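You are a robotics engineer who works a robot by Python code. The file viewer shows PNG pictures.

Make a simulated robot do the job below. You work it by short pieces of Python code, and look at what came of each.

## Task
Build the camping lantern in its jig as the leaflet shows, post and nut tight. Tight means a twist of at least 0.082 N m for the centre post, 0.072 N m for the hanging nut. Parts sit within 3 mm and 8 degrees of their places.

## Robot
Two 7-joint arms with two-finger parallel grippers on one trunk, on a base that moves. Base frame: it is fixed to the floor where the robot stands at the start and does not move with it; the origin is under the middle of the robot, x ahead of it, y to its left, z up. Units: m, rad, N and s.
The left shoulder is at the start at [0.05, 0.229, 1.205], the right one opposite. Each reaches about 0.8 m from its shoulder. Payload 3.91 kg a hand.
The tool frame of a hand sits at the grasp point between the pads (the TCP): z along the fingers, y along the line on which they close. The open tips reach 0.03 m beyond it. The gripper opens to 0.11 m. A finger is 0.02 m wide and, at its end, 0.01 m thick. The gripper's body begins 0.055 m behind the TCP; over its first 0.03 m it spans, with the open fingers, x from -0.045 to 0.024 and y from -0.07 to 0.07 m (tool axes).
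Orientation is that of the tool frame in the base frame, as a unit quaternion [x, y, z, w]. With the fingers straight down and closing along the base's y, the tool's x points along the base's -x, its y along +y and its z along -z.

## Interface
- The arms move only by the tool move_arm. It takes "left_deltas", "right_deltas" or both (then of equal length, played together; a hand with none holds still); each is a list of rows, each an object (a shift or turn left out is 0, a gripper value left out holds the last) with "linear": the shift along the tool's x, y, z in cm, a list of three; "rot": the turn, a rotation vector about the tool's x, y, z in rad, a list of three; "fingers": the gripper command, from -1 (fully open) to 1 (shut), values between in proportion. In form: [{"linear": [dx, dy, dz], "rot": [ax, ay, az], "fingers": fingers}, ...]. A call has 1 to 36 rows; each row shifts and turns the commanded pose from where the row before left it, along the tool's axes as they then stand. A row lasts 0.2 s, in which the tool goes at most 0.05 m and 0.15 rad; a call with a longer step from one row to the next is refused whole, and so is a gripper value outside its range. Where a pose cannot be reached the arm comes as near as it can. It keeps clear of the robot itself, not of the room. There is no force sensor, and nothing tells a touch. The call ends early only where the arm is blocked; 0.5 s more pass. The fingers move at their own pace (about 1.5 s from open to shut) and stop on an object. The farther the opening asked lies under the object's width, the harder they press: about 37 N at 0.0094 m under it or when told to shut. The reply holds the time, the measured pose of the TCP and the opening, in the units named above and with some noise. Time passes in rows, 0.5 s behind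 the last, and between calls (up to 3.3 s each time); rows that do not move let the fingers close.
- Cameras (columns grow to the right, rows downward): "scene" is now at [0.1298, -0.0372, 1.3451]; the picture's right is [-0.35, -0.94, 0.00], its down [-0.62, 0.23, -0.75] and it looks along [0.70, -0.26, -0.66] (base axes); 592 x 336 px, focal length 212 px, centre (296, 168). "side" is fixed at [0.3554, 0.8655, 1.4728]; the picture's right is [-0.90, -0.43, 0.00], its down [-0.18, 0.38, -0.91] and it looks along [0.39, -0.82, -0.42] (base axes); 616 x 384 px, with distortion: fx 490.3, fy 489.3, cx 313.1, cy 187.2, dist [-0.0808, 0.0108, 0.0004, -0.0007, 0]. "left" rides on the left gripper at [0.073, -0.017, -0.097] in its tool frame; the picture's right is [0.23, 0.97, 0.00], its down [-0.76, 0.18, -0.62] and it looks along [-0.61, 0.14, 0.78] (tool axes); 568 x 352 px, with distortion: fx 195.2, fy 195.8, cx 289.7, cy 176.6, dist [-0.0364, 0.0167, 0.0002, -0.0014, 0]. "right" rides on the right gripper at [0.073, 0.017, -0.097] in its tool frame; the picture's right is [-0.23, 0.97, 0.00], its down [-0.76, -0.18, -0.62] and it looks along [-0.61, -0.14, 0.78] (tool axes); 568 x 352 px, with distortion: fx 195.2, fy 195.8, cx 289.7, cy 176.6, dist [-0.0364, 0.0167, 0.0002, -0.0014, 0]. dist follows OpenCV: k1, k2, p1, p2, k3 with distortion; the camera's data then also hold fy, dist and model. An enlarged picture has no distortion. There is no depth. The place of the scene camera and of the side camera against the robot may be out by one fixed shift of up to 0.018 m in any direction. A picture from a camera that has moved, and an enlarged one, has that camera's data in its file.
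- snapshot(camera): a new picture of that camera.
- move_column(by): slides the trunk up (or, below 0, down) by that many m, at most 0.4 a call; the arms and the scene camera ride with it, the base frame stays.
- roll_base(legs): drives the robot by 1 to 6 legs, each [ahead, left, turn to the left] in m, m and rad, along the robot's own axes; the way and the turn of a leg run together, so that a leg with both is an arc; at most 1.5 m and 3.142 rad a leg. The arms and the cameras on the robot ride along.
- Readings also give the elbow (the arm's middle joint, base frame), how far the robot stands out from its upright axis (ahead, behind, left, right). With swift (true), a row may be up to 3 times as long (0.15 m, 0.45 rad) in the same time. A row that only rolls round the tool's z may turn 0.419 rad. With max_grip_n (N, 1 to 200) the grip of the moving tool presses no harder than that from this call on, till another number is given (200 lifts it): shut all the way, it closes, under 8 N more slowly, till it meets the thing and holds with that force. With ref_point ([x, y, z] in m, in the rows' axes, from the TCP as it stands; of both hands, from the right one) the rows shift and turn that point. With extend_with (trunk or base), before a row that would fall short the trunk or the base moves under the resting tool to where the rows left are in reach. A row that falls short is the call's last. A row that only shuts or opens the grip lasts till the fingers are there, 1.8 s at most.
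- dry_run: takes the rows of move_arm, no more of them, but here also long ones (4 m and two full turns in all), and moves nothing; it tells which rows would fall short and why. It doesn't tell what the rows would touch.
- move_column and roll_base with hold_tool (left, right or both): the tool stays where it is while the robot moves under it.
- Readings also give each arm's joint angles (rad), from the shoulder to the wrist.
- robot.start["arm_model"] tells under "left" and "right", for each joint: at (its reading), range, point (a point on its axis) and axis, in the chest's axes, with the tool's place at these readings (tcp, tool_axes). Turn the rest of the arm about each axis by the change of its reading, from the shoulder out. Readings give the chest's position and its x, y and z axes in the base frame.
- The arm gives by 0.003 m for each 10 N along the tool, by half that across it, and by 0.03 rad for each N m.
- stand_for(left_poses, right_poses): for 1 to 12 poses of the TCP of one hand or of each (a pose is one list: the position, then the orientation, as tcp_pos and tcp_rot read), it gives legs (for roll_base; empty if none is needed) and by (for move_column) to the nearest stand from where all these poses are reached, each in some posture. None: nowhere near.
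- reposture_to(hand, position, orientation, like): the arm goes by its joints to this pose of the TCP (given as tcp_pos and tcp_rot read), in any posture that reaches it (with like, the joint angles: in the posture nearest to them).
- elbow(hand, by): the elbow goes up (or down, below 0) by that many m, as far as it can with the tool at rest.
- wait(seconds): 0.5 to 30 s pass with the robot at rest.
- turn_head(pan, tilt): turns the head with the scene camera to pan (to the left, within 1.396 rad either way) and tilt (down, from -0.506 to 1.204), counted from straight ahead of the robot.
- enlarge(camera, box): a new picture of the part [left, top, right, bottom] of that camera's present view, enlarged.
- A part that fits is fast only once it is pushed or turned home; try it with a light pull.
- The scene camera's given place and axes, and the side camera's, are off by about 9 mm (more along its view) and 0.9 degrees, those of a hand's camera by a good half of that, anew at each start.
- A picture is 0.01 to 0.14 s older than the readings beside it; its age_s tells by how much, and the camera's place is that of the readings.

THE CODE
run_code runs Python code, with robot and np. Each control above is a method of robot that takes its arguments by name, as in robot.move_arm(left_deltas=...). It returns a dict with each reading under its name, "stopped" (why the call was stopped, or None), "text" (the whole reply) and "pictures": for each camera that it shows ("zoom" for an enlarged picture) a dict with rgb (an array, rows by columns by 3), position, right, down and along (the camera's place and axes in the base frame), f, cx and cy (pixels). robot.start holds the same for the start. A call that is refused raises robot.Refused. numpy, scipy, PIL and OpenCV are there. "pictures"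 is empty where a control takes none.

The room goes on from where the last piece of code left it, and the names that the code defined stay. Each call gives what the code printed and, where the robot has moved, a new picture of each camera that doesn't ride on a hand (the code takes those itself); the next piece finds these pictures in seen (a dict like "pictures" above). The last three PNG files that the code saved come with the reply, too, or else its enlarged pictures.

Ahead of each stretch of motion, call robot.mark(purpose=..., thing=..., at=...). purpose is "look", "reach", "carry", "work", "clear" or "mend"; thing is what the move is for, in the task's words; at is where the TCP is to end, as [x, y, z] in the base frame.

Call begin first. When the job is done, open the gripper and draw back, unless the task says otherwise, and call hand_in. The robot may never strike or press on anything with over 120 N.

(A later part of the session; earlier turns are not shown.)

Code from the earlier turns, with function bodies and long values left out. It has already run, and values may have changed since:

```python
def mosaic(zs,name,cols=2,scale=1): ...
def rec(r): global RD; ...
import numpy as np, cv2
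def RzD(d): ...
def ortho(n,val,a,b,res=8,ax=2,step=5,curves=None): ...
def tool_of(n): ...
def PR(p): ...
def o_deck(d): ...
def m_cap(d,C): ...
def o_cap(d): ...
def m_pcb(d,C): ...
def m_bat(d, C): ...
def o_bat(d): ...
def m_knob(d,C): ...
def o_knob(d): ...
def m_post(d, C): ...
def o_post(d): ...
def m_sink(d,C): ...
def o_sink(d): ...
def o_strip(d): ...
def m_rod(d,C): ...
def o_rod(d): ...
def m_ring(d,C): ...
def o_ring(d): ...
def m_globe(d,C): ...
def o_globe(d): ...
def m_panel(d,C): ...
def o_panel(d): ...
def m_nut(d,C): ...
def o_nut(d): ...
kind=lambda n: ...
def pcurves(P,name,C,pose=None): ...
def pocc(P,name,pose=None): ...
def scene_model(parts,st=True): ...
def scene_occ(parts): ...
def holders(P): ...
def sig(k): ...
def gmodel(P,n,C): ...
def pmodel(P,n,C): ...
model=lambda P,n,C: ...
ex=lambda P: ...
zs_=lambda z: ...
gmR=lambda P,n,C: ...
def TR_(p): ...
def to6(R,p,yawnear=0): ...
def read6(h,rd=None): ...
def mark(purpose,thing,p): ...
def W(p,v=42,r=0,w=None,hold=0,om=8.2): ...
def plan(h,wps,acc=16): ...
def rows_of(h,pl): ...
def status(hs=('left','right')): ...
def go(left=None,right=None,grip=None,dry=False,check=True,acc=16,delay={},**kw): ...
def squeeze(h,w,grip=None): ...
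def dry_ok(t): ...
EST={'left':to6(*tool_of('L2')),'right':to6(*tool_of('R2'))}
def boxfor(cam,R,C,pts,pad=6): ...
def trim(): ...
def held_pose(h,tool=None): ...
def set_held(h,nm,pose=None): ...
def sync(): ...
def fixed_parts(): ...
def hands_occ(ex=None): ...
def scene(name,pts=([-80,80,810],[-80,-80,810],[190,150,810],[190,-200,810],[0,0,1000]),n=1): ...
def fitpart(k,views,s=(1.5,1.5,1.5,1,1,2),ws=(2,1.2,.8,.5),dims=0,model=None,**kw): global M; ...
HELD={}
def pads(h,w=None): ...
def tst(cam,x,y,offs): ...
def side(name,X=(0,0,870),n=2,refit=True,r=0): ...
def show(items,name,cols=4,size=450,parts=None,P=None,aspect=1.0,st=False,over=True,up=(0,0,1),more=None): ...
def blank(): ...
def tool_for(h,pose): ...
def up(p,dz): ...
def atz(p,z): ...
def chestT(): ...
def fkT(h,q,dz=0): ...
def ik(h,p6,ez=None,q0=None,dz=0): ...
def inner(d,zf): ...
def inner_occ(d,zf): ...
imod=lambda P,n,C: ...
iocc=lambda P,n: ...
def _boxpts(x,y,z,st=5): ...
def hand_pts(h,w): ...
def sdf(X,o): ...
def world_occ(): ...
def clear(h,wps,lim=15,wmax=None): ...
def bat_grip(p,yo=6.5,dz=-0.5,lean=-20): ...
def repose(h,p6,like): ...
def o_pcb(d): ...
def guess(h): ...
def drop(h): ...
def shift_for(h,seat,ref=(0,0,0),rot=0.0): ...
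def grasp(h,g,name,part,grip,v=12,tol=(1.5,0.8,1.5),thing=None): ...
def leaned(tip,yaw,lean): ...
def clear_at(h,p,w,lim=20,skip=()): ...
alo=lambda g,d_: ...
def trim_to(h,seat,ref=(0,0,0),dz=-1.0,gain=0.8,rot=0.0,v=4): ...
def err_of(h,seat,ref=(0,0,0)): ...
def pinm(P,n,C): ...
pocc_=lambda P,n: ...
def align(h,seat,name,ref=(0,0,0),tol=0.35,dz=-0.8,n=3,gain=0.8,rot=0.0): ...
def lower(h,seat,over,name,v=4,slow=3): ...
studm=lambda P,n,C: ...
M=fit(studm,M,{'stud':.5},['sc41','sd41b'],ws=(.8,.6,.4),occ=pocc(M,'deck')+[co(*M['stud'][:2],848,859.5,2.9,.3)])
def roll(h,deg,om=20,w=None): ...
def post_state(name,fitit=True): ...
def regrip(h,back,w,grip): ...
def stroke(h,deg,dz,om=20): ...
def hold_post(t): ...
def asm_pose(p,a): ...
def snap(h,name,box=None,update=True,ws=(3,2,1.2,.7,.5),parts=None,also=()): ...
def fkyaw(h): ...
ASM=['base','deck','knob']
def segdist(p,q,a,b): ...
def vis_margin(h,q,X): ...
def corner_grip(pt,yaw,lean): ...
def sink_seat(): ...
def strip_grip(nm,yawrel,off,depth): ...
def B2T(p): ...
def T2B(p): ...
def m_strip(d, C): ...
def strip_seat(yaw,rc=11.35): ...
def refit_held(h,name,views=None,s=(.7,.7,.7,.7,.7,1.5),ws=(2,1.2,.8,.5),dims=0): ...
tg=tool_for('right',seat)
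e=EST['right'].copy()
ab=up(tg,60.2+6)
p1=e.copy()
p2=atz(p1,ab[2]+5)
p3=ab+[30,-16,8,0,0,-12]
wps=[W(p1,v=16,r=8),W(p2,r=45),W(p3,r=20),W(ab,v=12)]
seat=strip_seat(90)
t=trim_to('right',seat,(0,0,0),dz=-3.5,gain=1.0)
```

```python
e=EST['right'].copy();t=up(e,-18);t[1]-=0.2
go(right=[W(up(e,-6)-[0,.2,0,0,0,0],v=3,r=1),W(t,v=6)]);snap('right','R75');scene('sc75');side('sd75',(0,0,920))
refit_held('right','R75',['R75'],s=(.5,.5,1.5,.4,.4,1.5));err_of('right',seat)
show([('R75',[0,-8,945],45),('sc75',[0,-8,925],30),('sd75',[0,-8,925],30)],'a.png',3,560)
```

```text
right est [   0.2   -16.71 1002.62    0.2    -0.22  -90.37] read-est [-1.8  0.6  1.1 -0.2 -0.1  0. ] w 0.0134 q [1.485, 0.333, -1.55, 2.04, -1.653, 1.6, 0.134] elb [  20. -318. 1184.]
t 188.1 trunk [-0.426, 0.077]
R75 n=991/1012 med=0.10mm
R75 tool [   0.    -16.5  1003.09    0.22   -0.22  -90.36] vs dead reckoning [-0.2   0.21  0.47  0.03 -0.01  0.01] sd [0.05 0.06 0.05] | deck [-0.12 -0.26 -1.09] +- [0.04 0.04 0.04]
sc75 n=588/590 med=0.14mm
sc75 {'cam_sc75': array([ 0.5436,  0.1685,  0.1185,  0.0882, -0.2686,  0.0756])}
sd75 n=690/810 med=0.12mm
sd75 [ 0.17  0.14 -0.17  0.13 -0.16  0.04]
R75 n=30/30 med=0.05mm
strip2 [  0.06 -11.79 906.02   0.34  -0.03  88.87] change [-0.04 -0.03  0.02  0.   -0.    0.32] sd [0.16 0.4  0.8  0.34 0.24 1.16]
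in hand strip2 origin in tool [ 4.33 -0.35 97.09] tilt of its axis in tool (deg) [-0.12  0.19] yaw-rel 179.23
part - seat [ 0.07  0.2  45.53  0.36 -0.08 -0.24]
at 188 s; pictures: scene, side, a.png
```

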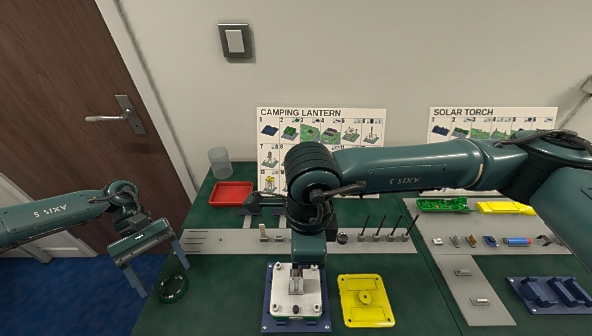

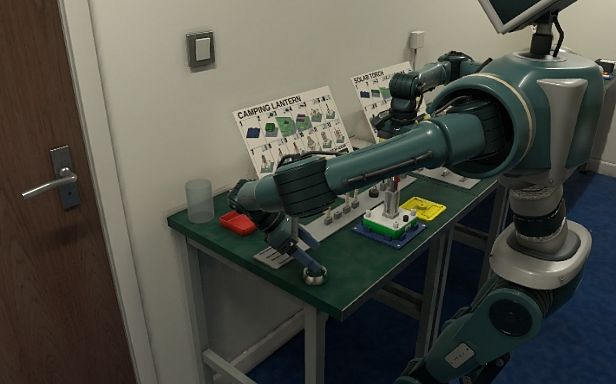

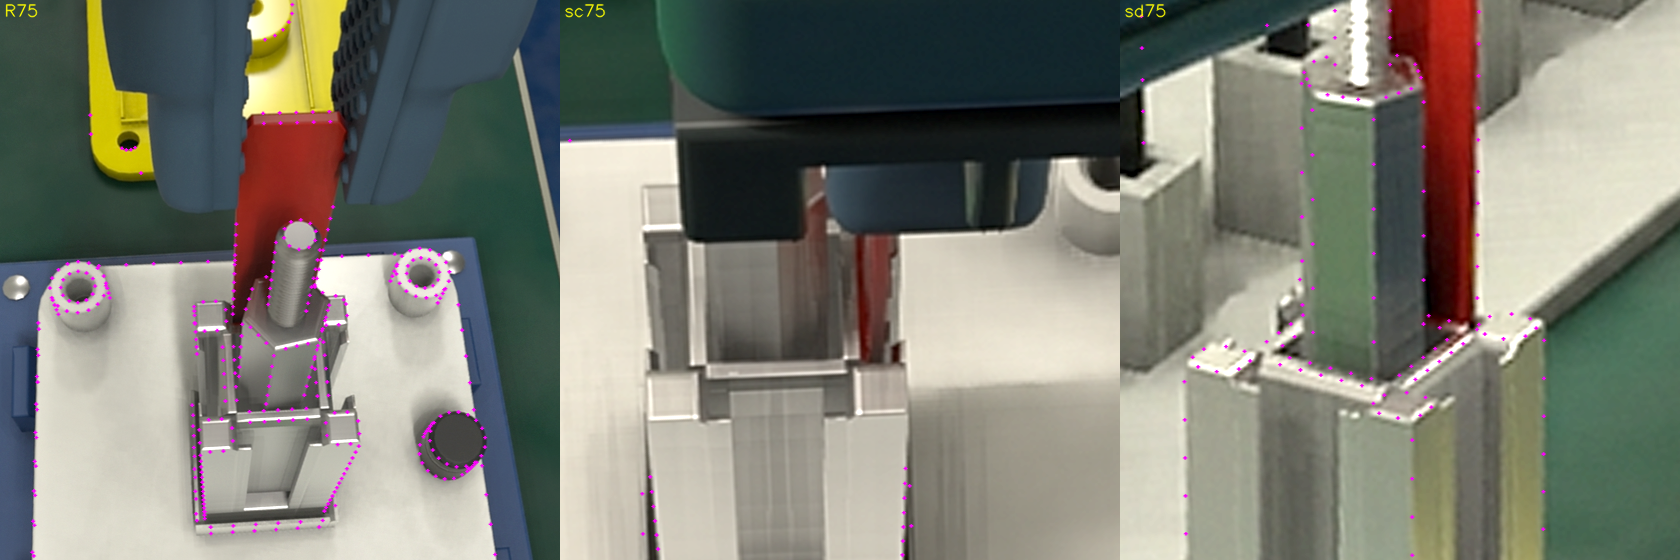

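```python
e=EST['right'].copy();tz=shift_for('right',seat)[2];t=atz(e,tz-3.5);t[1]-=0.1
go(right=[W(atz(t,tz+5),v=13,r=2),W(t,v=4,hold=1)]);snap('right','R76',update=False)
M['strip2']=held_pose('right',tool_of('R76'));print('strip - seat',(M['strip2']-seat).round(2))
fitpart('strip2',['R76'],s=(.3,.2,2,.3,.2,1));print('strip - seat',(M['strip2']-seat).round(2));SP=M['strip2'].copy()
show([('R76',[0,-8,935],45)],'a.png',1,700)
```

```text
right est [  0.   -16.6  954.06   0.22  -0.22 -90.36] read-est [-1.  -1.5  2.5 -0.2 -0.1  0. ] w 0.0134 q [1.407, 0.337, -1.63, 2.021, -1.768, 1.536, 0.12] elb [  12. -320. 1159.]
t 189.6 trunk [-0.426, 0.077]
R76 n=870/888 med=0.09mm
R76 tool [  0.09 -17.12 956.92   0.24  -0.28 -90.37] vs dead reckoning [ 0.08 -0.52  2.87  0.02 -0.06 -0.01] sd [0.05 0.05 0.04] | deck [-0.09 -0.25 -1.09] +- [0.05 0.05 0.03]
strip - seat [ 0.25 -0.39 -0.63  0.38 -0.15 -0.25]
R76 n=4/4 med=0.05mm
strip2 [  0.24 -12.37 859.49   0.35  -0.09  88.83] change [ 0.    0.01 -0.37 -0.01 -0.   -0.03] sd [0.3  0.2  0.74 0.29 0.2  0.99]
strip - seat [ 0.25 -0.38 -1.    0.36 -0.15 -0.27]
at 190 s; pictures: scene, side, a.png
```

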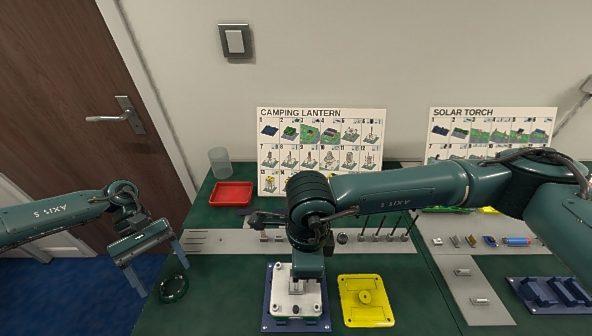

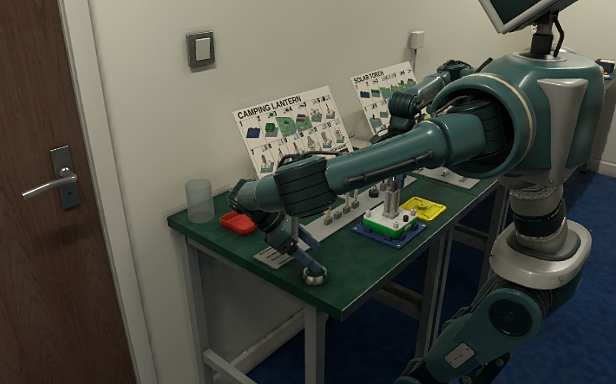

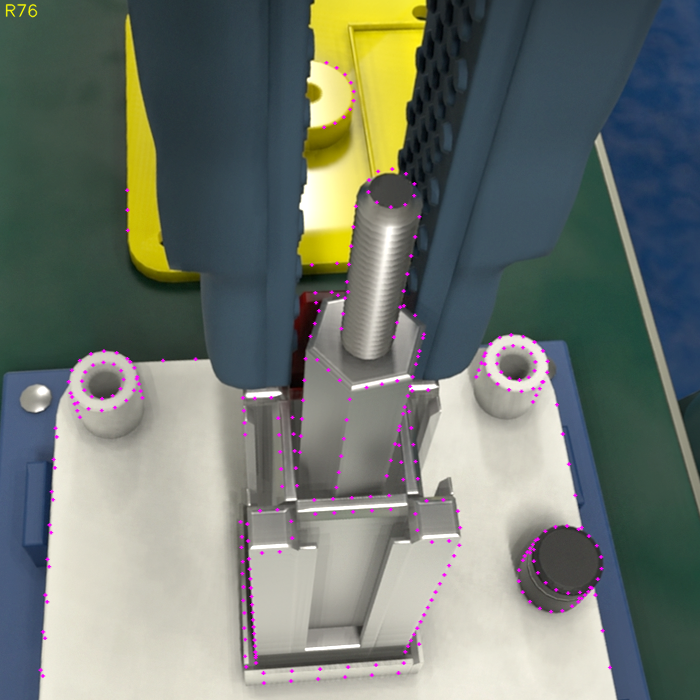

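```python
def strip_seat(yaw,rc=11.35):
    s=M['sink'];return np.r_[s[:3]+PR(s)@(RzD(yaw)@[-rc,0,11.6]),s[3],s[4],s[5]+yaw]
def let_go(h,thing,w,pose=None,asm=True):
    e_=EST[h].copy();mark('clear',thing,up(e_,3));go(**{h:[W(e_,w=w)]});nm=HELD.pop(h)[0]
    if pose is not None: M[nm]=np.array(pose,float)
    if asm and nm not in ASM: ASM.append(nm)
    return e_
e=let_go('right','red LED strip',25,strip_seat(90))
g=strip_grip('strip4',0,6.5,13);g[5]=-0.5;pre=up(g,26)
wps=[W(e+[0,-22,28,0,0,0],r=14,v=22),W(np.r_[60,-48,995,0,0,-55],r=35),W(up(pre,18),r=18,w=25),W(pre,v=15)]
print(g);b=clear('right',wps,14)
if min([v[0] for v in b.values()]+[99])>1.5:
    mark('reach','white LED strip',g);go(right=wps);snap('right','R77');side('sd77',(70,0,880));fitpart('strip4',['R77'],s=(.3,.5,.1,.3,.5,1.5),ws=(1.5,1,.7,.5))
    show([('R77','strip4',55),('sd77',[0,0,910],55)],'a.png',2,700)
```

```text
right est [  0.   -16.6  954.06   0.22  -0.22 -90.36] read-est [-1.7  0.3 -1.3 -0.2 -0.1  0. ] w 0.025 q [1.401, 0.337, -1.635, 2.019, -1.773, 1.532, 0.12] elb [  16. -318. 1157.]
t 190.2 trunk [-0.426, 0.077]
[130.7045 -35.8286 907.7376   0.0274  -1.657   -0.5   ]
right 15 rows; clearances (mm,row): {'post': (11.1, 1), 'sink': (12.4, 1), 'strip2': (5.6, 1)}
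right est [130.7  -35.83 933.74   0.03  -1.66  -0.5 ] read-est [ 0.6 -0.3 -0.1 -0.3  0.   0.3] w 0.025 q [1.431, 0.319, -1.665, 1.573, -1.735, 1.429, -1.869] elb [  15. -310. 1169.]
t 193.9 trunk [-0.426, 0.077]
R77 n=766/777 med=0.10mm
R77 tool [130.38 -36.36 933.99  -0.33  -1.53  -0.26] vs dead reckoning [-0.33 -0.53  0.26 -0.36  0.12  0.24] sd [0.03 0.03 0.04] | deck [-0.08  0.14 -1.12] +- [0.11 0.19 0.19]
sd77 n=773/930 med=0.16mm
sd77 [-0.08  0.09 -0.32  0.15 -0.12 -0.18]
R77 n=82/82 med=0.09mm
strip4 [139.91 -35.97 810.14  -0.02  -1.61  -0.88] change [-0.12 -0.05 -0.01 -0.04  0.05  0.41] sd [0.15 0.12 0.1  0.13 0.15 1.12]
at 194 s; pictures: scene, side, a.png
```

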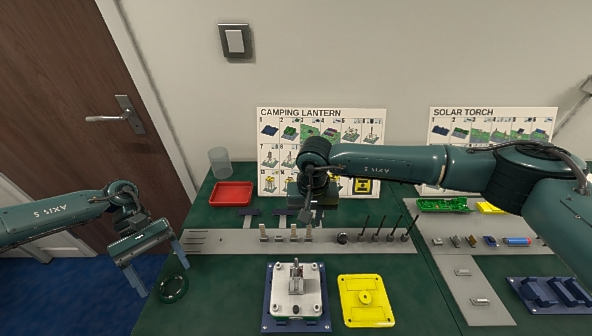

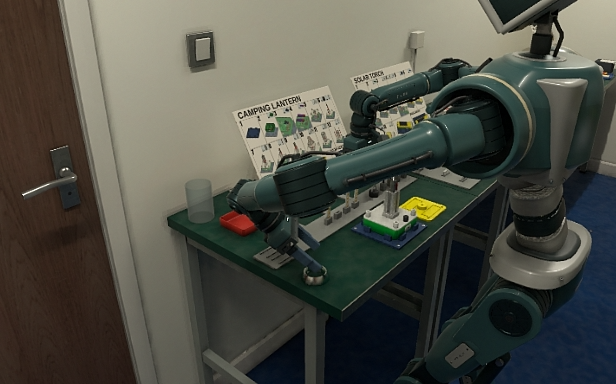

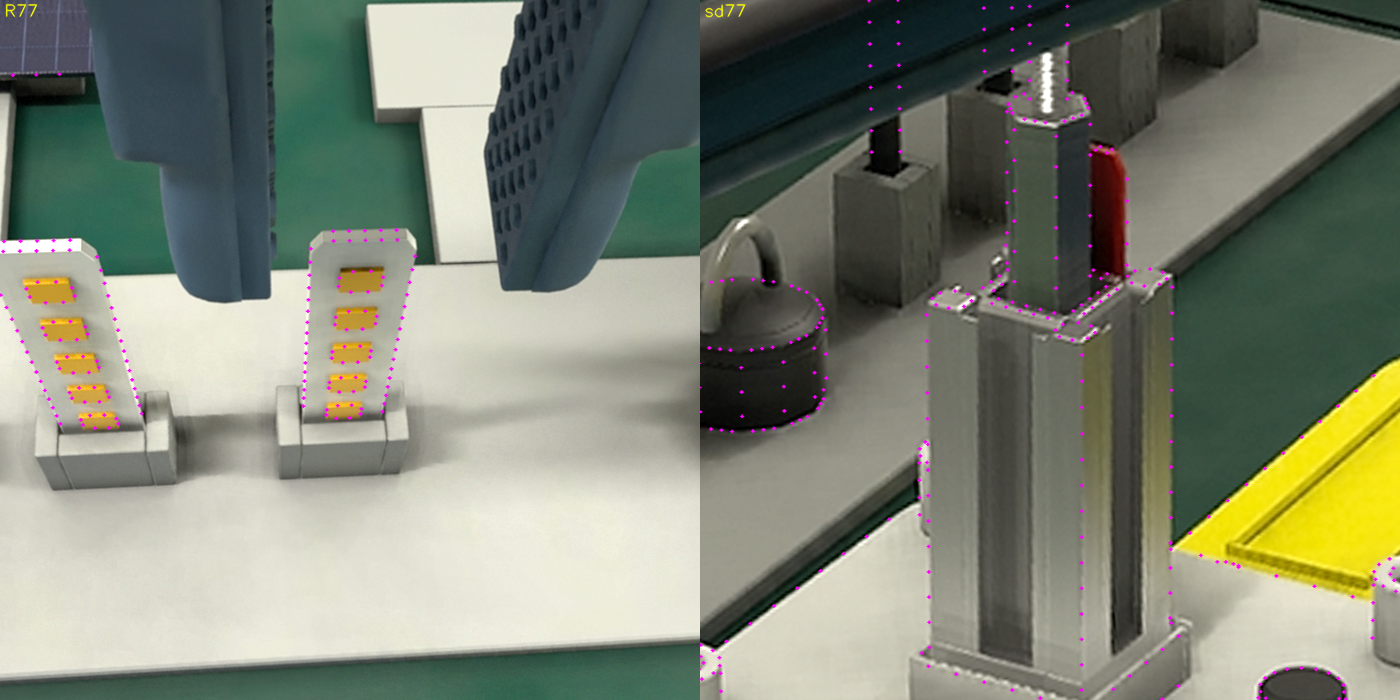

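```python
def pick_strip(nm,yawrel,off,name):
    g=strip_grip(nm,yawrel,off,13);g[5]=EST['right'][5];g[3:5]=EST['right'][3:5]*0.4+g[3:5]*0.6
    p=M[nm];g[:3]=p[:3]+PR(p)@[-off,0,M['d_strip'][2]-6]-TR_(g)@[0,-0.35,23]
    grasp('right',g,name,nm,18,v=10,tol=(0.8,1.0,1.5))
    snap('right',name+'g');refit_held('right',name+'g',s=(.5,.7,.1,.5,.4,1.5))
    show([(name,M[nm][:3]+[0,0,66],26),(name+'g',M[nm][:3]+[0,0,66],26)],'a.png',2,600)
pick_strip('strip4',0,6.5,'R78')
```

```text
right est [130.68 -35.45 907.73  -0.14  -1.58  -0.26] read-est [-1.3  0.6 -1.3 -0.1 -0.1 -0.1] w 0.025 q [1.389, 0.304, -1.691, 1.541, -1.772, 1.388, -1.874] elb [  17. -309. 1155.]
t 194.9 trunk [-0.426, 0.077]
R78 n=670/682 med=0.09mm
R78 tool [130.45 -34.7  907.69  -0.33  -1.56  -0.32] vs dead reckoning [-0.23  0.75 -0.05 -0.19  0.01 -0.06] sd [0.02 0.03 0.04] | deck [-0.05  0.28 -1.2 ] +- [0.13 0.21 0.21]
tip error in tool axes [0.24 0.67 0.04]
right width 0.0129 t 196.0
in hand strip4 origin in tool [-6.8  -0.67 97.78] tilt of its axis in tool (deg) [ 0.04 -0.32] yaw-rel -0.56
R78g n=610/621 med=0.11mm
R78g tool [130.52 -34.88 907.61  -0.33  -1.56  -0.3 ] vs dead reckoning [ 0.07 -0.18 -0.07 -0.    0.01  0.01] sd [0.02 0.04 0.04] | deck [-0.02  0.35 -1.25] +- [0.13 0.24 0.22]
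R78g n=62/62 med=0.06mm
strip4 [139.9  -35.75 810.06  -0.46  -1.52  -0.25] change [-0.07  0.4  -0.   -0.45  0.08  0.61] sd [0.16 0.15 0.1  0.18 0.15 1.14]
in hand strip4 origin in tool [-6.73 -0.27 97.78] tilt of its axis in tool (deg) [-0.04  0.13] yaw-rel 0.05
at 196 s; pictures: scene, side, a.png
```

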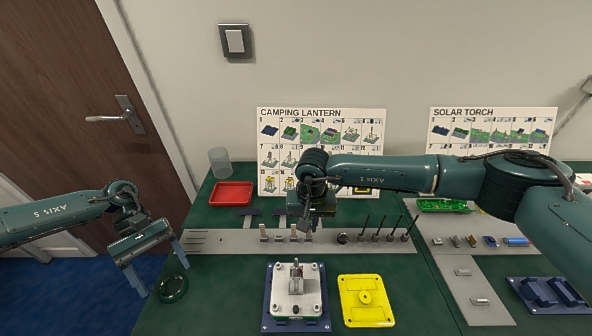

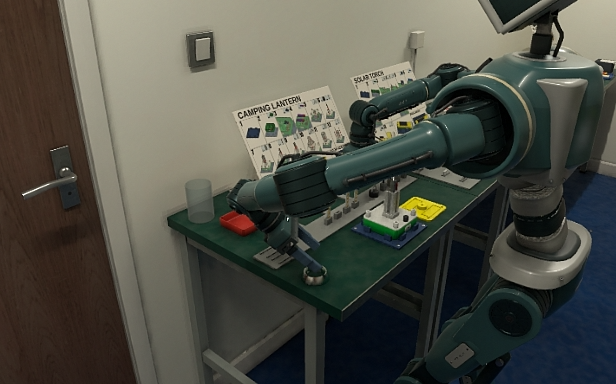

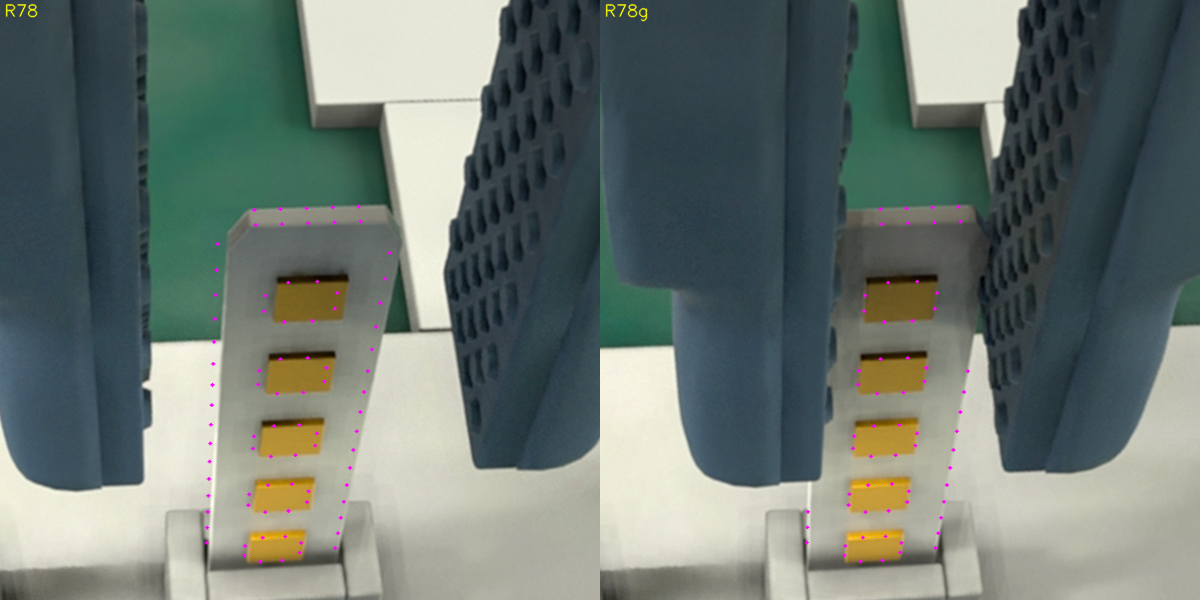

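```python
def carry_strip(yaw,via,name,thing='white LED strip'):
    global seat
    nm=HELD['right'][0];seat=strip_seat(yaw);tg=tool_for('right',seat);e=EST['right'].copy();ab=up(tg,60.7+6);ab[:2]+=(RzD(yaw)@[-0.6,0,0])[:2]
    p1=e.copy();p1[:3]+=PR(M[nm])@[0,0,26];p2=atz(p1,ab[2]+5);p2[0]-=6
    wps=[W(p1,v=16,r=8),W(p2,r=45)]+[W(ab+np.array(d,float),r=r_) for d,r_ in via]+[W(ab,v=12)]
    b=clear('right',wps,15);b.pop('held-holders',0)
    if min([v[0] for v in b.values()]+[99])<3: return
    mark('carry',thing,tg)
    if not go(right=wps): return
    snap('right',name);fitpart('sink',[name],s=(.4,.4,.05,.15,.15,.5),ws=(1.2,.8,.5))
    refit_held('right',name,s=(.5,.5,.2,.4,.4,1.5));seat=strip_seat(yaw);err_of('right',seat)
    X=np.r_[(RzD(yaw)@[-11,0,0])[:2],930];show([(name,X,26)],'a.png',1,700)
carry_strip(-90,[([30,16,8,0,0,12],20)],'R79')
```

```text
right 17 rows; clearances (mm,row): {'held-holders': (-5.0, 1), 'held-tray': (10.4, 1), 'held-post': (4.3, 17), 'held-sink': (6.5, 17)}
right est [   0.73   18.74 1024.45   -0.06   -0.08  -91.11] read-est [ 0.7 -1.2  0.3  0.3 -0.2  0.2] w 0.0128 q [1.58, 0.222, -1.564, 1.948, -1.567, 1.573, 0.169] elb [  26. -284. 1209.]
t 199.9 trunk [-0.426, 0.077]
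R79 n=790/831 med=0.11mm
R79 tool [   2.03   17.99 1024.18    0.31   -0.24  -91.05] vs dead reckoning [ 1.3  -0.75 -0.27  0.37 -0.16  0.06] sd [0.07 0.09 0.08] | deck [-0.11 -0.27 -1.1 ] +- [0.05 0.06 0.05]
R79 n=73/77 med=0.09mm
sink [  0.14  -0.62 848.38  -0.02   0.09  -1.34] change [-0.01  0.03 -0.   -0.    0.04 -0.44] sd [0.08 0.19 0.05 0.13 0.09 0.22]
R79 n=74/75 med=0.07mm
strip4 [  1.96  11.45 926.39   0.06  -0.03 -91.29] change [-0.08 -0.36  0.03 -0.29  0.08 -0.29] sd [0.1  0.14 0.19 0.13 0.13 1.08]
in hand strip4 origin in tool [-7.09 -0.35 97.75] tilt of its axis in tool (deg) [0.26 0.2 ] yaw-rel -0.24
part - seat [ 1.53  0.72 66.41  0.08 -0.12  0.05]
at 200 s; pictures: scene, side, a.png
```

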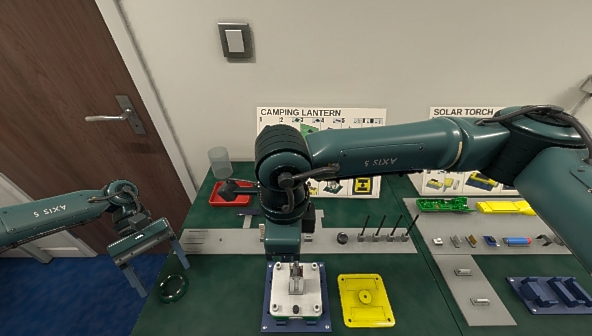

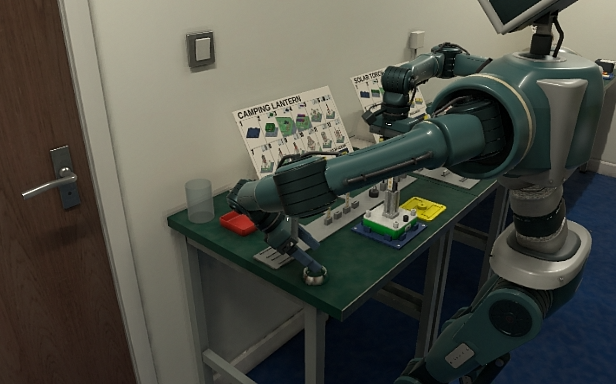

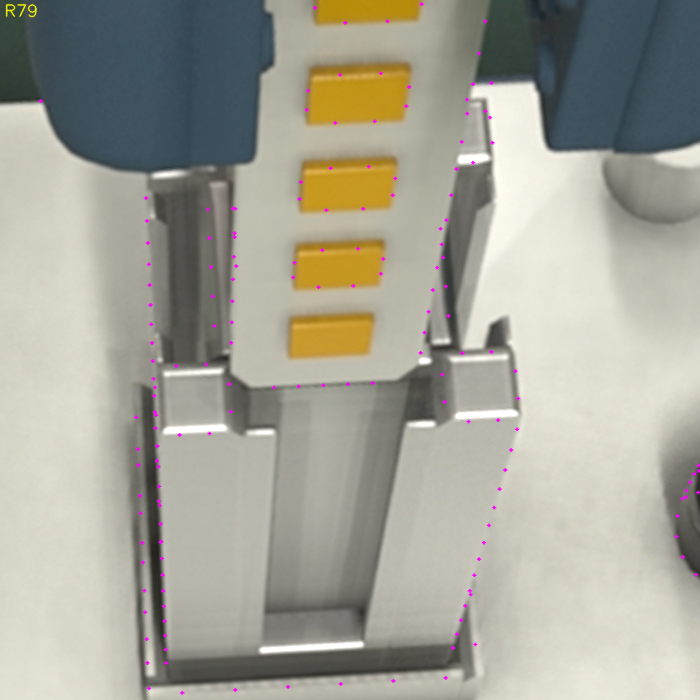

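```python
def enter_strip(yaw,name):
    h='right'
    for i in range(3):
        d=RzD(yaw).T@err_of(h,seat)[:3]
        if abs(d[0])<0.55 and abs(d[1])<0.8: break
        go(right=[W(trim_to(h,seat,(0,0,0),dz=-3 if i==0 else -0.5,gain=0.85 if i==0 else 0.7),v=4)]);snap(h,name+'abc'[i])
    else: print('not aligned');return False
    e=EST[h].copy();z0=held_pose(h)[2];t=up(e,-(z0-909));old=HELD[h][2].copy()
    go(right=[W(atz(t,t[2]+8),v=3.5,r=1),W(t,v=6)]);snap(h,name);refit_held(h,name,s=(.5,.5,1.5,.4,.4,1.5));d=err_of(h,seat)
    X=np.r_[(RzD(yaw)@[-11,0,0])[:2],925];show([(name,X,26)],'a.png',1,600)
    return np.abs(HELD[h][2]-old).max()<1.2
print(enter_strip(-90,'R80'))
```

```text
part - seat [ 1.53  0.72 66.41  0.08 -0.12  0.05]
right est [   0.73   17.38 1021.18    0.31   -0.24  -91.05] read-est [ 0.2  0.7 -0.2 -0.1 -0.1  0.1] w 0.0128 q [1.574, 0.22, -1.569, 1.951, -1.574, 1.569, 0.171] elb [  24. -282. 1211.]
t 200.4 trunk [-0.426, 0.077]
R80a n=780/815 med=0.10mm
R80a tool [   0.94   17.86 1021.18    0.3    -0.19  -90.93] vs dead reckoning [ 0.21  0.48  0.01 -0.01  0.04  0.12] sd [0.07 0.09 0.07] | deck [-0.17 -0.32 -1.07] +- [0.05 0.06 0.04]
part - seat [ 0.37  0.57 63.42  0.07 -0.08  0.17]
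right est [   0.67   17.46 1020.68    0.3    -0.19  -90.93] read-est [-1.2  0.1  0.4 -0.3 -0.1  0. ] w 0.0128 q [1.574, 0.223, -1.569, 1.958, -1.574, 1.569, 0.175] elb [  24. -282. 1211.]
t 200.9 trunk [-0.426, 0.077]
R80b n=770/808 med=0.11mm
R80b tool [  -0.35   16.88 1021.13    0.3    -0.22  -90.89] vs dead reckoning [-1.02 -0.58  0.44  0.   -0.03  0.04] sd [0.07 0.09 0.07] | deck [-0.18 -0.32 -1.07] +- [0.05 0.06 0.05]
part - seat [-0.86 -0.41 63.36  0.07 -0.1   0.21]
right est [   0.25   17.17 1020.63    0.3    -0.22  -90.89] read-est [ 0.2 -0.1 -0.9 -0.2 -0.2 -0.1] w 0.0128 q [1.573, 0.22, -1.571, 1.951, -1.576, 1.567, 0.171] elb [  25. -284. 1211.]
t 201.4 trunk [-0.426, 0.077]
R80c n=782/819 med=0.10mm
R80c tool [   0.88   17.81 1020.1     0.29   -0.18  -90.94] vs dead reckoning [ 0.62  0.64 -0.52 -0.02  0.04 -0.05] sd [0.07 0.09 0.07] | deck [-0.17 -0.33 -1.07] +- [0.05 0.06 0.05]
not aligned
False
at 201 s; pictures: scene, side, 4320_zoom.png, 4321_zoom.png, 4322_zoom.png
```

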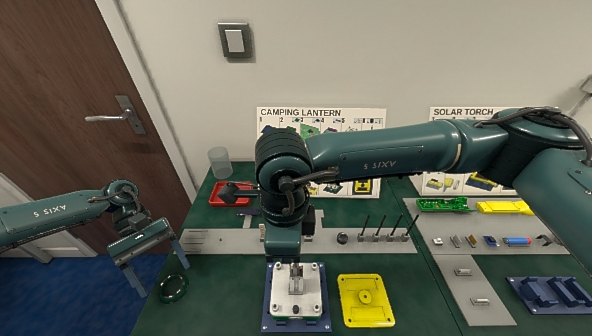

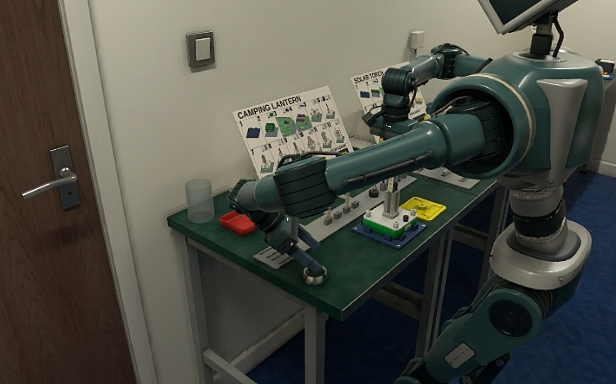

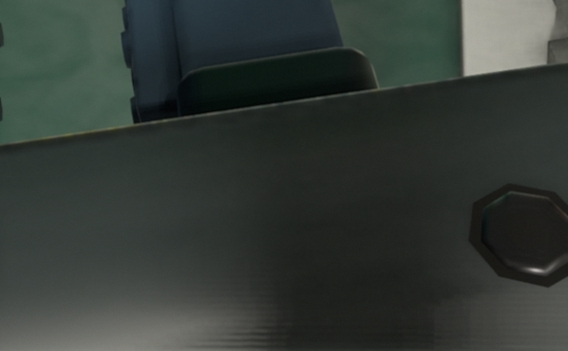

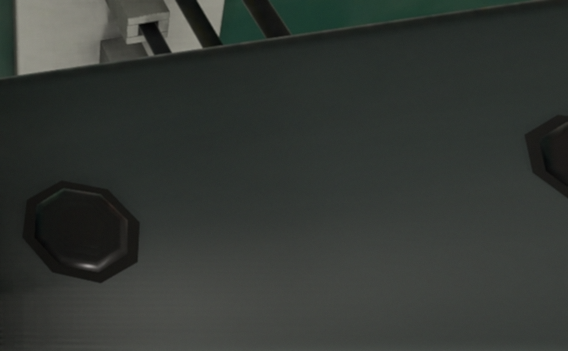

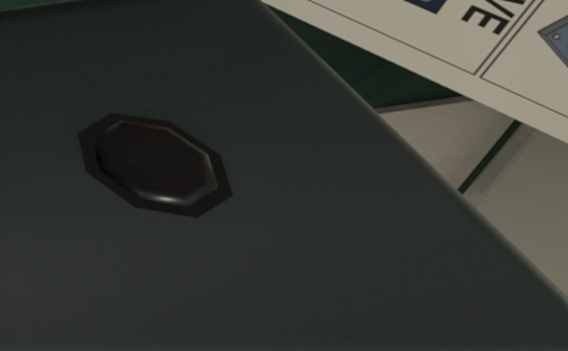

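```python
def enter_strip(yaw,name):
    h='right'
    for i in range(3):
        d=RzD(yaw).T@err_of(h,seat)[:3]
        if -1.15<d[0]<0.7 and abs(d[1])<1.4: break
        if i==2: print('not aligned');blank();return False
        s2=seat.copy();s2[:3]+=RzD(yaw)@[-0.25,0,0]
        go(right=[W(trim_to(h,s2,(0,0,0),dz=-3 if i==0 else -0.5,gain=0.8 if i==0 else 0.5),v=4)]);snap(h,name+'abc'[i])
    e=EST[h].copy();z0=held_pose(h)[2];t=up(e,-(z0-909));old=HELD[h][2].copy()
    go(right=[W(atz(t,t[2]+8),v=3.5,r=1),W(t,v=6)]);snap(h,name);refit_held(h,name,s=(.5,.5,1.5,.4,.4,1.5));d=err_of(h,seat)
    X=np.r_[(RzD(yaw)@[-11,0,0])[:2],925];show([(name,X,26)],'a.png',1,600)
    return np.abs(HELD[h][2]-old).max()<1.2
print(enter_strip(-90,'R81'))
```

```text
part - seat [ 0.29  0.49 62.34  0.05 -0.06  0.16]
right est [   0.88   17.81 1006.78    0.29   -0.18  -90.94] read-est [-0.5 -0.8 -0.2  0.  -0.2  0. ] w 0.0128 q [1.552, 0.223, -1.595, 1.953, -1.606, 1.55, 0.171] elb [  25. -284. 1205.]
t 202.4 trunk [-0.426, 0.077]
R81 n=765/795 med=0.10mm
R81 tool [   0.7    16.9  1007.05    0.27   -0.21  -90.91] vs dead reckoning [-0.18 -0.91  0.27 -0.02 -0.03  0.03] sd [0.06 0.08 0.07] | deck [-0.16 -0.31 -1.06] +- [0.05 0.06 0.04]
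R81 n=67/68 med=0.05mm
strip4 [  0.6   10.35 909.39   0.01   0.03 -91.18] change [ 0.01  0.08  0.12 -0.    0.03 -0.03] sd [0.11 0.28 0.73 0.24 0.14 1.13]
in hand strip4 origin in tool [-7.   -0.34 97.63] tilt of its axis in tool (deg) [0.26 0.23] yaw-rel -0.27
part - seat [ 0.18 -0.38 49.41  0.03 -0.06  0.16]
True
at 202 s; pictures: scene, side, a.png
```

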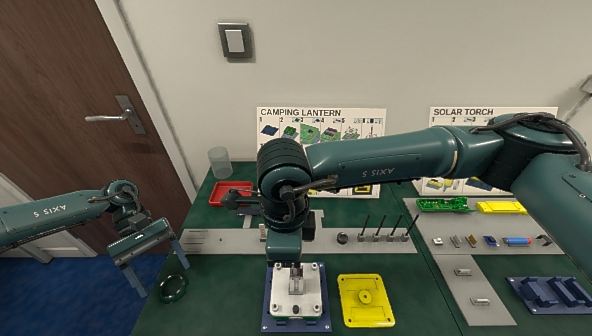

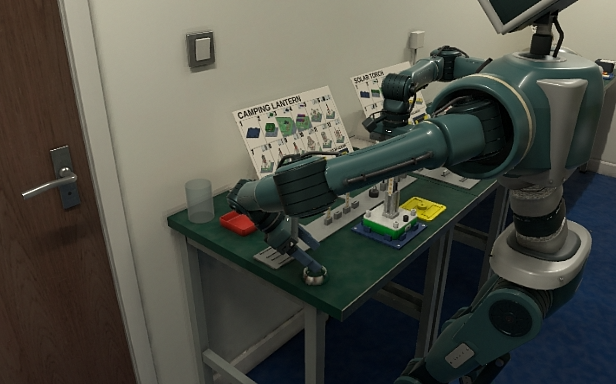

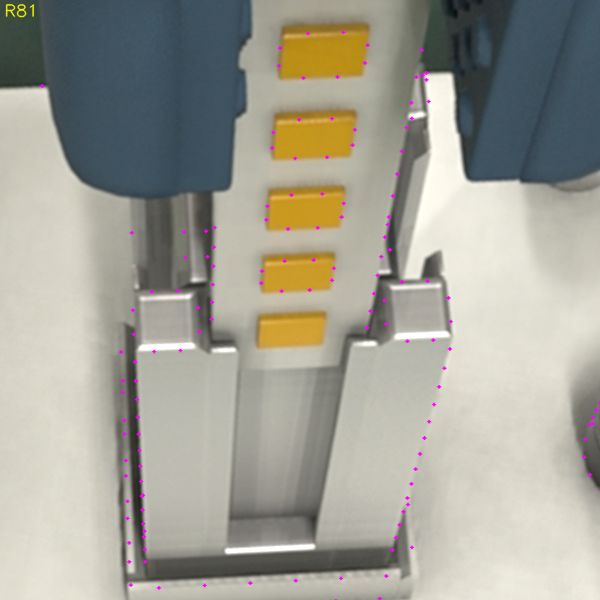

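```python
def home_strip(yaw,name):
    h='right';nm=HELD[h][0];e=EST[h].copy();tz=shift_for(h,seat)[2];t=atz(trim_to(h,seat,(0,0,0),gain=0.5),tz-3)
    go(right=[W(atz(t,tz+5),v=13,r=2),W(t,v=4,hold=1)]);snap(h,name,update=False)
    M[nm]=held_pose(h,tool_of(name));print('strip - seat',(M[nm]-seat).round(2))
    fitpart(nm,[name],s=(.3,.3,2,.3,.3,1));d=M[nm]-seat;print('strip - seat',d.round(2))
    return abs(d[2])<1.2
ok=home_strip(-90,'R82')
if ok:
    e=let_go('right','white LED strip',25,strip_seat(-90))
    g=strip_grip('strip3',0,6.9,13);g[5]=-0.5;pre=up(g,26)
    wps=[W(e+[0,20,28,0,0,0],r=14,v=22),W(np.r_[60,38,995,0,0,-55],r=35),W(up(pre,18),r=18,w=25),W(pre,v=15)]
    b=clear('right',wps,14)
    if min([v[0] for v in b.values()]+[99])>1.5:
        mark('reach','white LED strip',g);go(right=wps);snap('right','R83');side('sd83',(70,0,880));fitpart('strip3',['R83'],s=(.3,.5,.1,.3,.5,1.5),ws=(1.5,1,.7,.5))
        show([('R82',[0,10,905],50),('R83','strip3',55),('sd83',[0,0,905],55)],'a.png',3,560)
else: show([('R82',[0,10,905],50)],'a.png',1,700)
```

```text
right est [  0.61  17.09 954.64   0.27  -0.21 -90.91] read-est [-0.8 -0.   2.7  0.  -0.2  0. ] w 0.0128 q [1.468, 0.216, -1.682, 1.934, -1.719, 1.48, 0.168] elb [  24. -280. 1176.]
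t 203.9 trunk [-0.426, 0.077]
R82 n=661/678 med=0.10mm
R82 tool [ -0.05  17.11 957.46   0.29  -0.29 -90.91] vs dead reckoning [-0.66  0.02  2.82  0.02 -0.08  0.01] sd [0.05 0.06 0.06] | deck [-0.15 -0.27 -1.06] +- [0.05 0.05 0.04]
strip - seat [-0.43 -0.14 -0.18  0.05 -0.14  0.16]
R82 n=23/23 med=0.06mm
strip4 [  0.02  10.56 859.76   0.02  -0.05 -91.11] change [ 0.03 -0.04 -0.04 -0.01  0.01  0.06] sd [0.22 0.28 0.67 0.28 0.2  0.94]
strip - seat [-0.4  -0.17 -0.22  0.04 -0.14  0.22]
right est [  0.61  17.09 954.64   0.27  -0.21 -90.91] read-est [-0.8 -0.4 -1.4 -0.1 -0.2 -0.4] w 0.025 q [1.464, 0.216, -1.688, 1.932, -1.726, 1.477, 0.176] elb [  24. -280. 1172.]
t 204.9 trunk [-0.426, 0.077]
right 15 rows; clearances (mm,row): {'post': (11.3, 1), 'sink': (13.6, 1), 'strip4': (6.0, 1)}
right est [130.28   6.14 933.71   0.    -1.71  -0.5 ] read-est [-0.5 -0.2 -0.4  0.1 -0.   0.1] w 0.025 q [1.464, 0.19, -1.707, 1.48, -1.691, 1.398, -1.829] elb [  24. -274. 1175.]
t 208.4 trunk [-0.426, 0.077]
R83 n=679/692 med=0.10mm
R83 tool [129.76   6.03 933.8   -0.01  -1.6   -0.55] vs dead reckoning [-0.52 -0.11  0.09 -0.01  0.11 -0.05] sd [0.03 0.04 0.05] | deck [-0.13 -0.09 -1.24] +- [0.05 0.1  0.08]
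sd83 n=725/858 med=0.17mm
sd83 [-0.01  0.01 -0.24  0.02 -0.04 -0.08]
R83 n=81/82 med=0.11mm
strip3 [139.93   5.98 810.13  -0.06  -1.62  -0.36] change [-0.16 -0.06 -0.01 -0.06  0.09  0.51] sd [0.16 0.13 0.1  0.14 0.15 1.11]
at 208 s; pictures: scene, side, a.png
```

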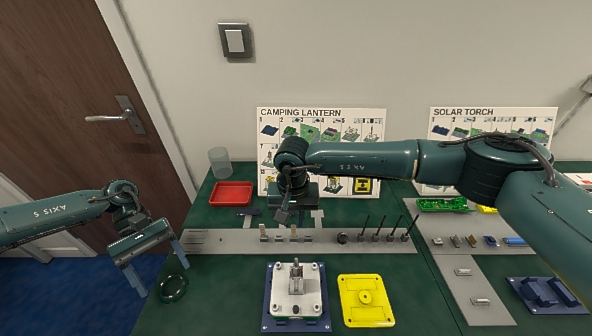

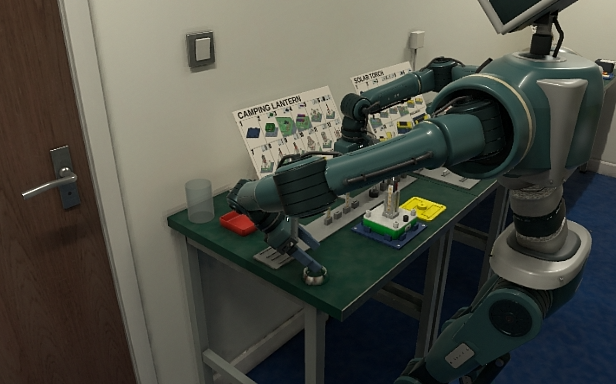

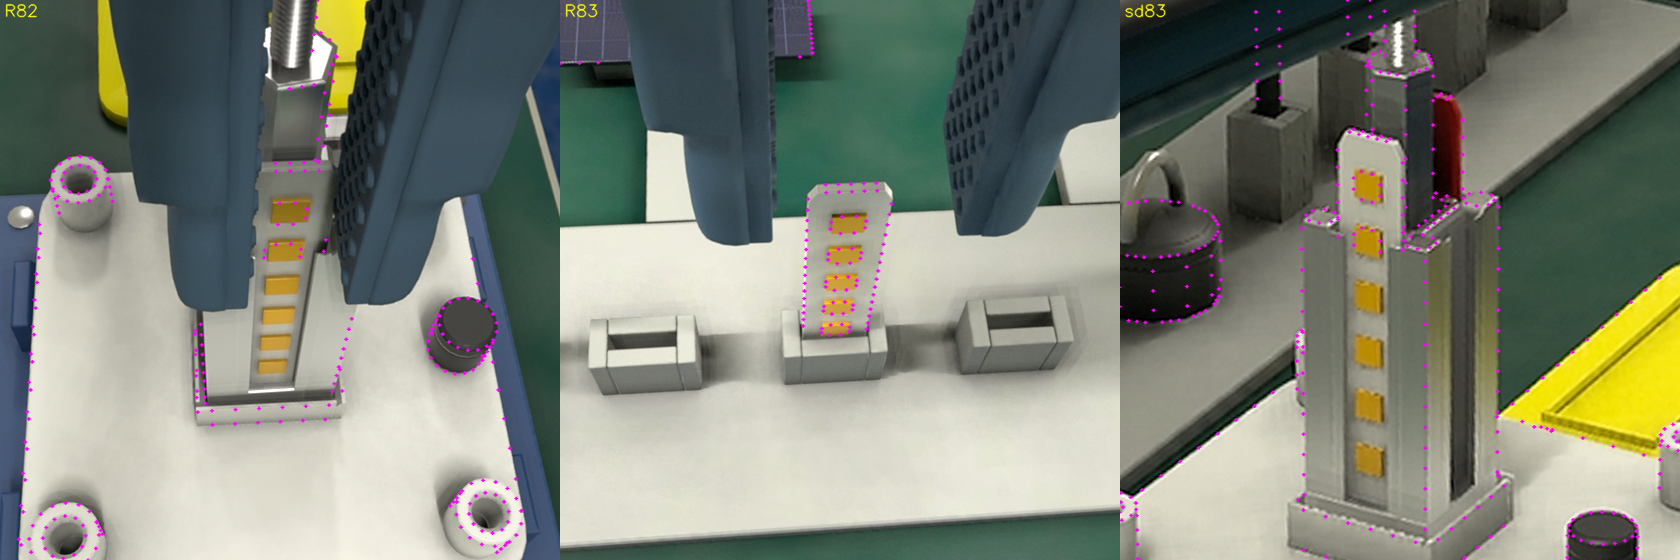

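```python
pick_strip('strip3',0,6.9,'R84')
print(RD['right_width'])
o=HELD['right'][2]+HELD['right'][1]@[0,0,74]
print('offset at the pads',o.round(2))
if RD['right_width']>0.012 and -7.7<o[0]<-6.2:
    carry_strip(0,[([22,-30,24,0,0,0],20),([-12,-20,16,0,0,0],12),([-5,0,6,0,0,0],5)],'R85')
```

```text
right est [130.28   6.47 907.71  -0.04  -1.61  -0.55] read-est [-0.3 -0.5 -0.4  0.  -0.2 -0.1] w 0.025 q [1.422, 0.18, -1.733, 1.449, -1.726, 1.356, -1.838] elb [  20. -269. 1159.]
t 209.5 trunk [-0.426, 0.077]
R84 n=592/605 med=0.09mm
R84 tool [130.45   5.97 907.82   0.01  -1.69  -0.62] vs dead reckoning [ 0.17 -0.5   0.11  0.05 -0.08 -0.07] sd [0.03 0.03 0.04] | deck [-0.13 -0.06 -1.26] +- [0.06 0.12 0.09]
tip error in tool axes [-0.2  -0.48 -0.1 ]
right width 0.0133 t 210.6
in hand strip3 origin in tool [-6.6   0.06 97.93] tilt of its axis in tool (deg) [-0.07  0.07] yaw-rel 0.26
R84g n=493/513 med=0.09mm
R84g tool [130.45   5.94 907.74   0.    -1.7   -0.63] vs dead reckoning [ 0.01 -0.03 -0.08 -0.01 -0.01 -0.01] sd [0.03 0.05 0.05] | deck [-0.15 -0.04 -1.29] +- [0.06 0.12 0.09]
R84g n=63/63 med=0.06mm
strip3 [139.9    6.11 810.05   0.2   -1.46   0.15] change [-0.05  0.18 -0.    0.28  0.16  0.52] sd [0.16 0.15 0.1  0.17 0.16 1.13]
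in hand strip3 origin in tool [-6.55  0.24 97.93] tilt of its axis in tool (deg) [-0.24 -0.2 ] yaw-rel 0.78
0.0133
offset at the pads [-6.85 -0.02 23.93]
right 11 rows; clearances (mm,row): {'held-holders': (-4.9, 1), 'held-tray': (9.4, 1), 'held-strip2': (6.1, 11), 'held-post': (4.6, 11), 'held-sink': (6.6, 11), 'held-strip4': (6.0, 11)}
right est [ -18.62    0.32 1024.61   -0.23   -0.14   -2.3 ] read-est [-0.6  1.  -0.   0.  -0.1  0. ] w 0.0132 q [1.63, 0.262, -1.611, 2.051, -1.534, 1.527, -1.319] elb [  25. -295. 1229.]
t 213.4 trunk [-0.426, 0.077]
R85 n=1160/1199 med=0.11mm
R85 tool [ -19.21    1.44 1024.09   -0.31   -0.19   -2.35] vs dead reckoning [-0.6   1.12 -0.52 -0.09 -0.05 -0.06] sd [0.06 0.06 0.05] | deck [-0.27 -0.17 -1.08] +- [0.05 0.05 0.04]
R85 n=71/75 med=0.13mm
sink [ -0.22  -0.52 848.38  -0.04   0.08  -1.45] change [-0.2   0.    0.   -0.02 -0.01 -0.13] sd [0.19 0.09 0.05 0.09 0.13 0.24]
R85 n=75/75 med=0.10mm
strip3 [-12.29   0.93 926.19  -0.01  -0.06  -1.68] change [ 0.04  0.05 -0.    0.1  -0.1  -0.1 ] sd [0.13 0.12 0.19 0.16 0.12 1.06]
in hand strip3 origin in tool [-6.59  0.29 97.93] tilt of its axis in tool (deg) [-0.14 -0.3 ] yaw-rel 0.68
part - seat [-0.74  1.15 66.19  0.03 -0.15 -0.23]
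at 213 s; pictures: scene, side, a.png
```

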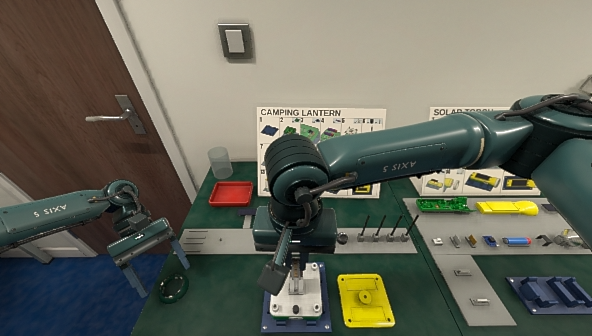

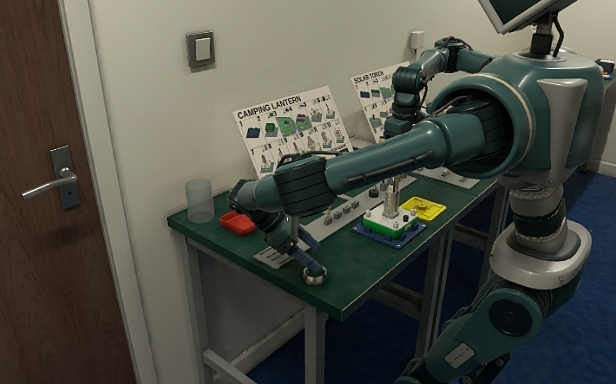

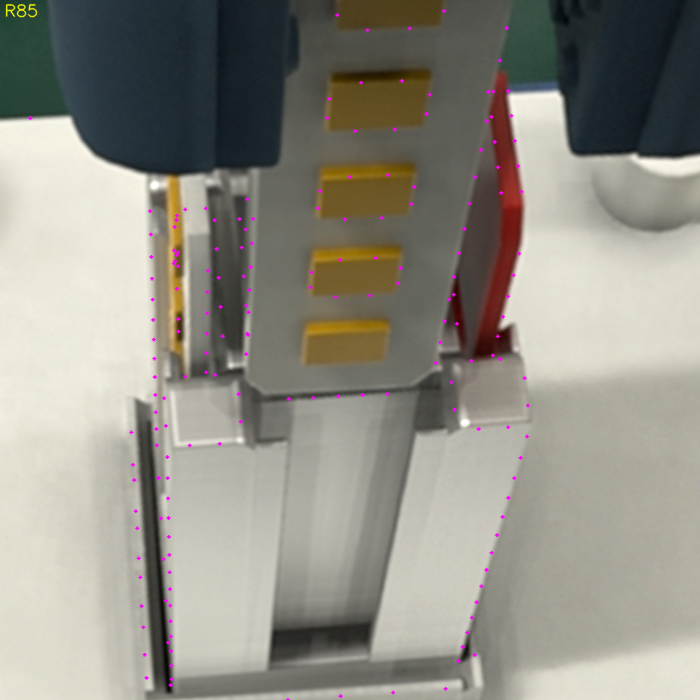

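```python
def enter_strip(yaw,name):
    h='right';s2=seat.copy();s2[:3]+=RzD(yaw)@[-0.25,0,0]
    for i in range(3):
        d=RzD(yaw).T@err_of(h,seat)[:3]
        if -1.3<d[0]<0.8 and abs(d[1])<1.6: break
        if i==2: print('not aligned');blank();return False
        go(right=[W(trim_to(h,s2,(0,0,0),dz=-3 if i==0 else -0.5,gain=0.8 if i==0 else 0.5),v=4)]);snap(h,name+'abc'[i])
    z0=held_pose(h)[2];t=trim_to(h,s2,(0,0,0),dz=-(z0-909),gain=0.6 if i==0 else 0.3);old=HELD[h][2].copy()
    go(right=[W(up(t,max(z0-922.5,0.5)*-1+z0-909),v=3.5,r=1),W(up(t,8),v=3.5,r=1),W(t,v=6)]);snap(h,name);refit_held(h,name,s=(.5,.5,1.5,.4,.4,1.5));d=err_of(h,seat)
    X=np.r_[(RzD(yaw)@[-11,0,0])[:2],925];show([(name,X,26)],'a.png',1,600)
    return np.abs(HELD[h][2]-old).max()<1.2
ok=enter_strip(0,'R86');print(ok)
if ok:
    t=atz(EST['right'],shift_for('right',seat)[2]);print(clear_at('right',t,13.3,6))
```

```text
part - seat [-0.74  1.15 66.19  0.03 -0.15 -0.23]
right est [ -18.92    0.75 1006.91   -0.31   -0.19   -2.35] read-est [-0.5 -0.2 -0.2  0.1 -0.1  0.1] w 0.0132 q [1.6, 0.264, -1.644, 2.051, -1.58, 1.504, -1.319] elb [  21. -296. 1218.]
t 214.7 trunk [-0.426, 0.077]
R86 n=1066/1103 med=0.10mm
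R86 tool [ -18.91    0.46 1007.11   -0.3    -0.2    -2.37] vs dead reckoning [ 0.   -0.29  0.21  0.01 -0.01 -0.02] sd [0.06 0.06 0.05] | deck [-0.24 -0.14 -1.06] +- [0.05 0.05 0.04]
R86 n=68/68 med=0.06mm
strip3 [-11.76  -0.01 909.24   0.09  -0.26  -1.69] change [ 0.22  0.02  0.03  0.08 -0.18 -0.  ] sd [0.29 0.13 0.73 0.16 0.23 1.1 ]
in hand strip3 origin in tool [-6.81  0.32 97.9 ] tilt of its axis in tool (deg) [ 0.04 -0.39] yaw-rel 0.67
part - seat [-0.21  0.21 49.24  0.12 -0.34 -0.24]
True
{'post': 4.4, 'strip2': 2.5, 'strip4': 2.0}
at 215 s; pictures: scene, side, a.png
```

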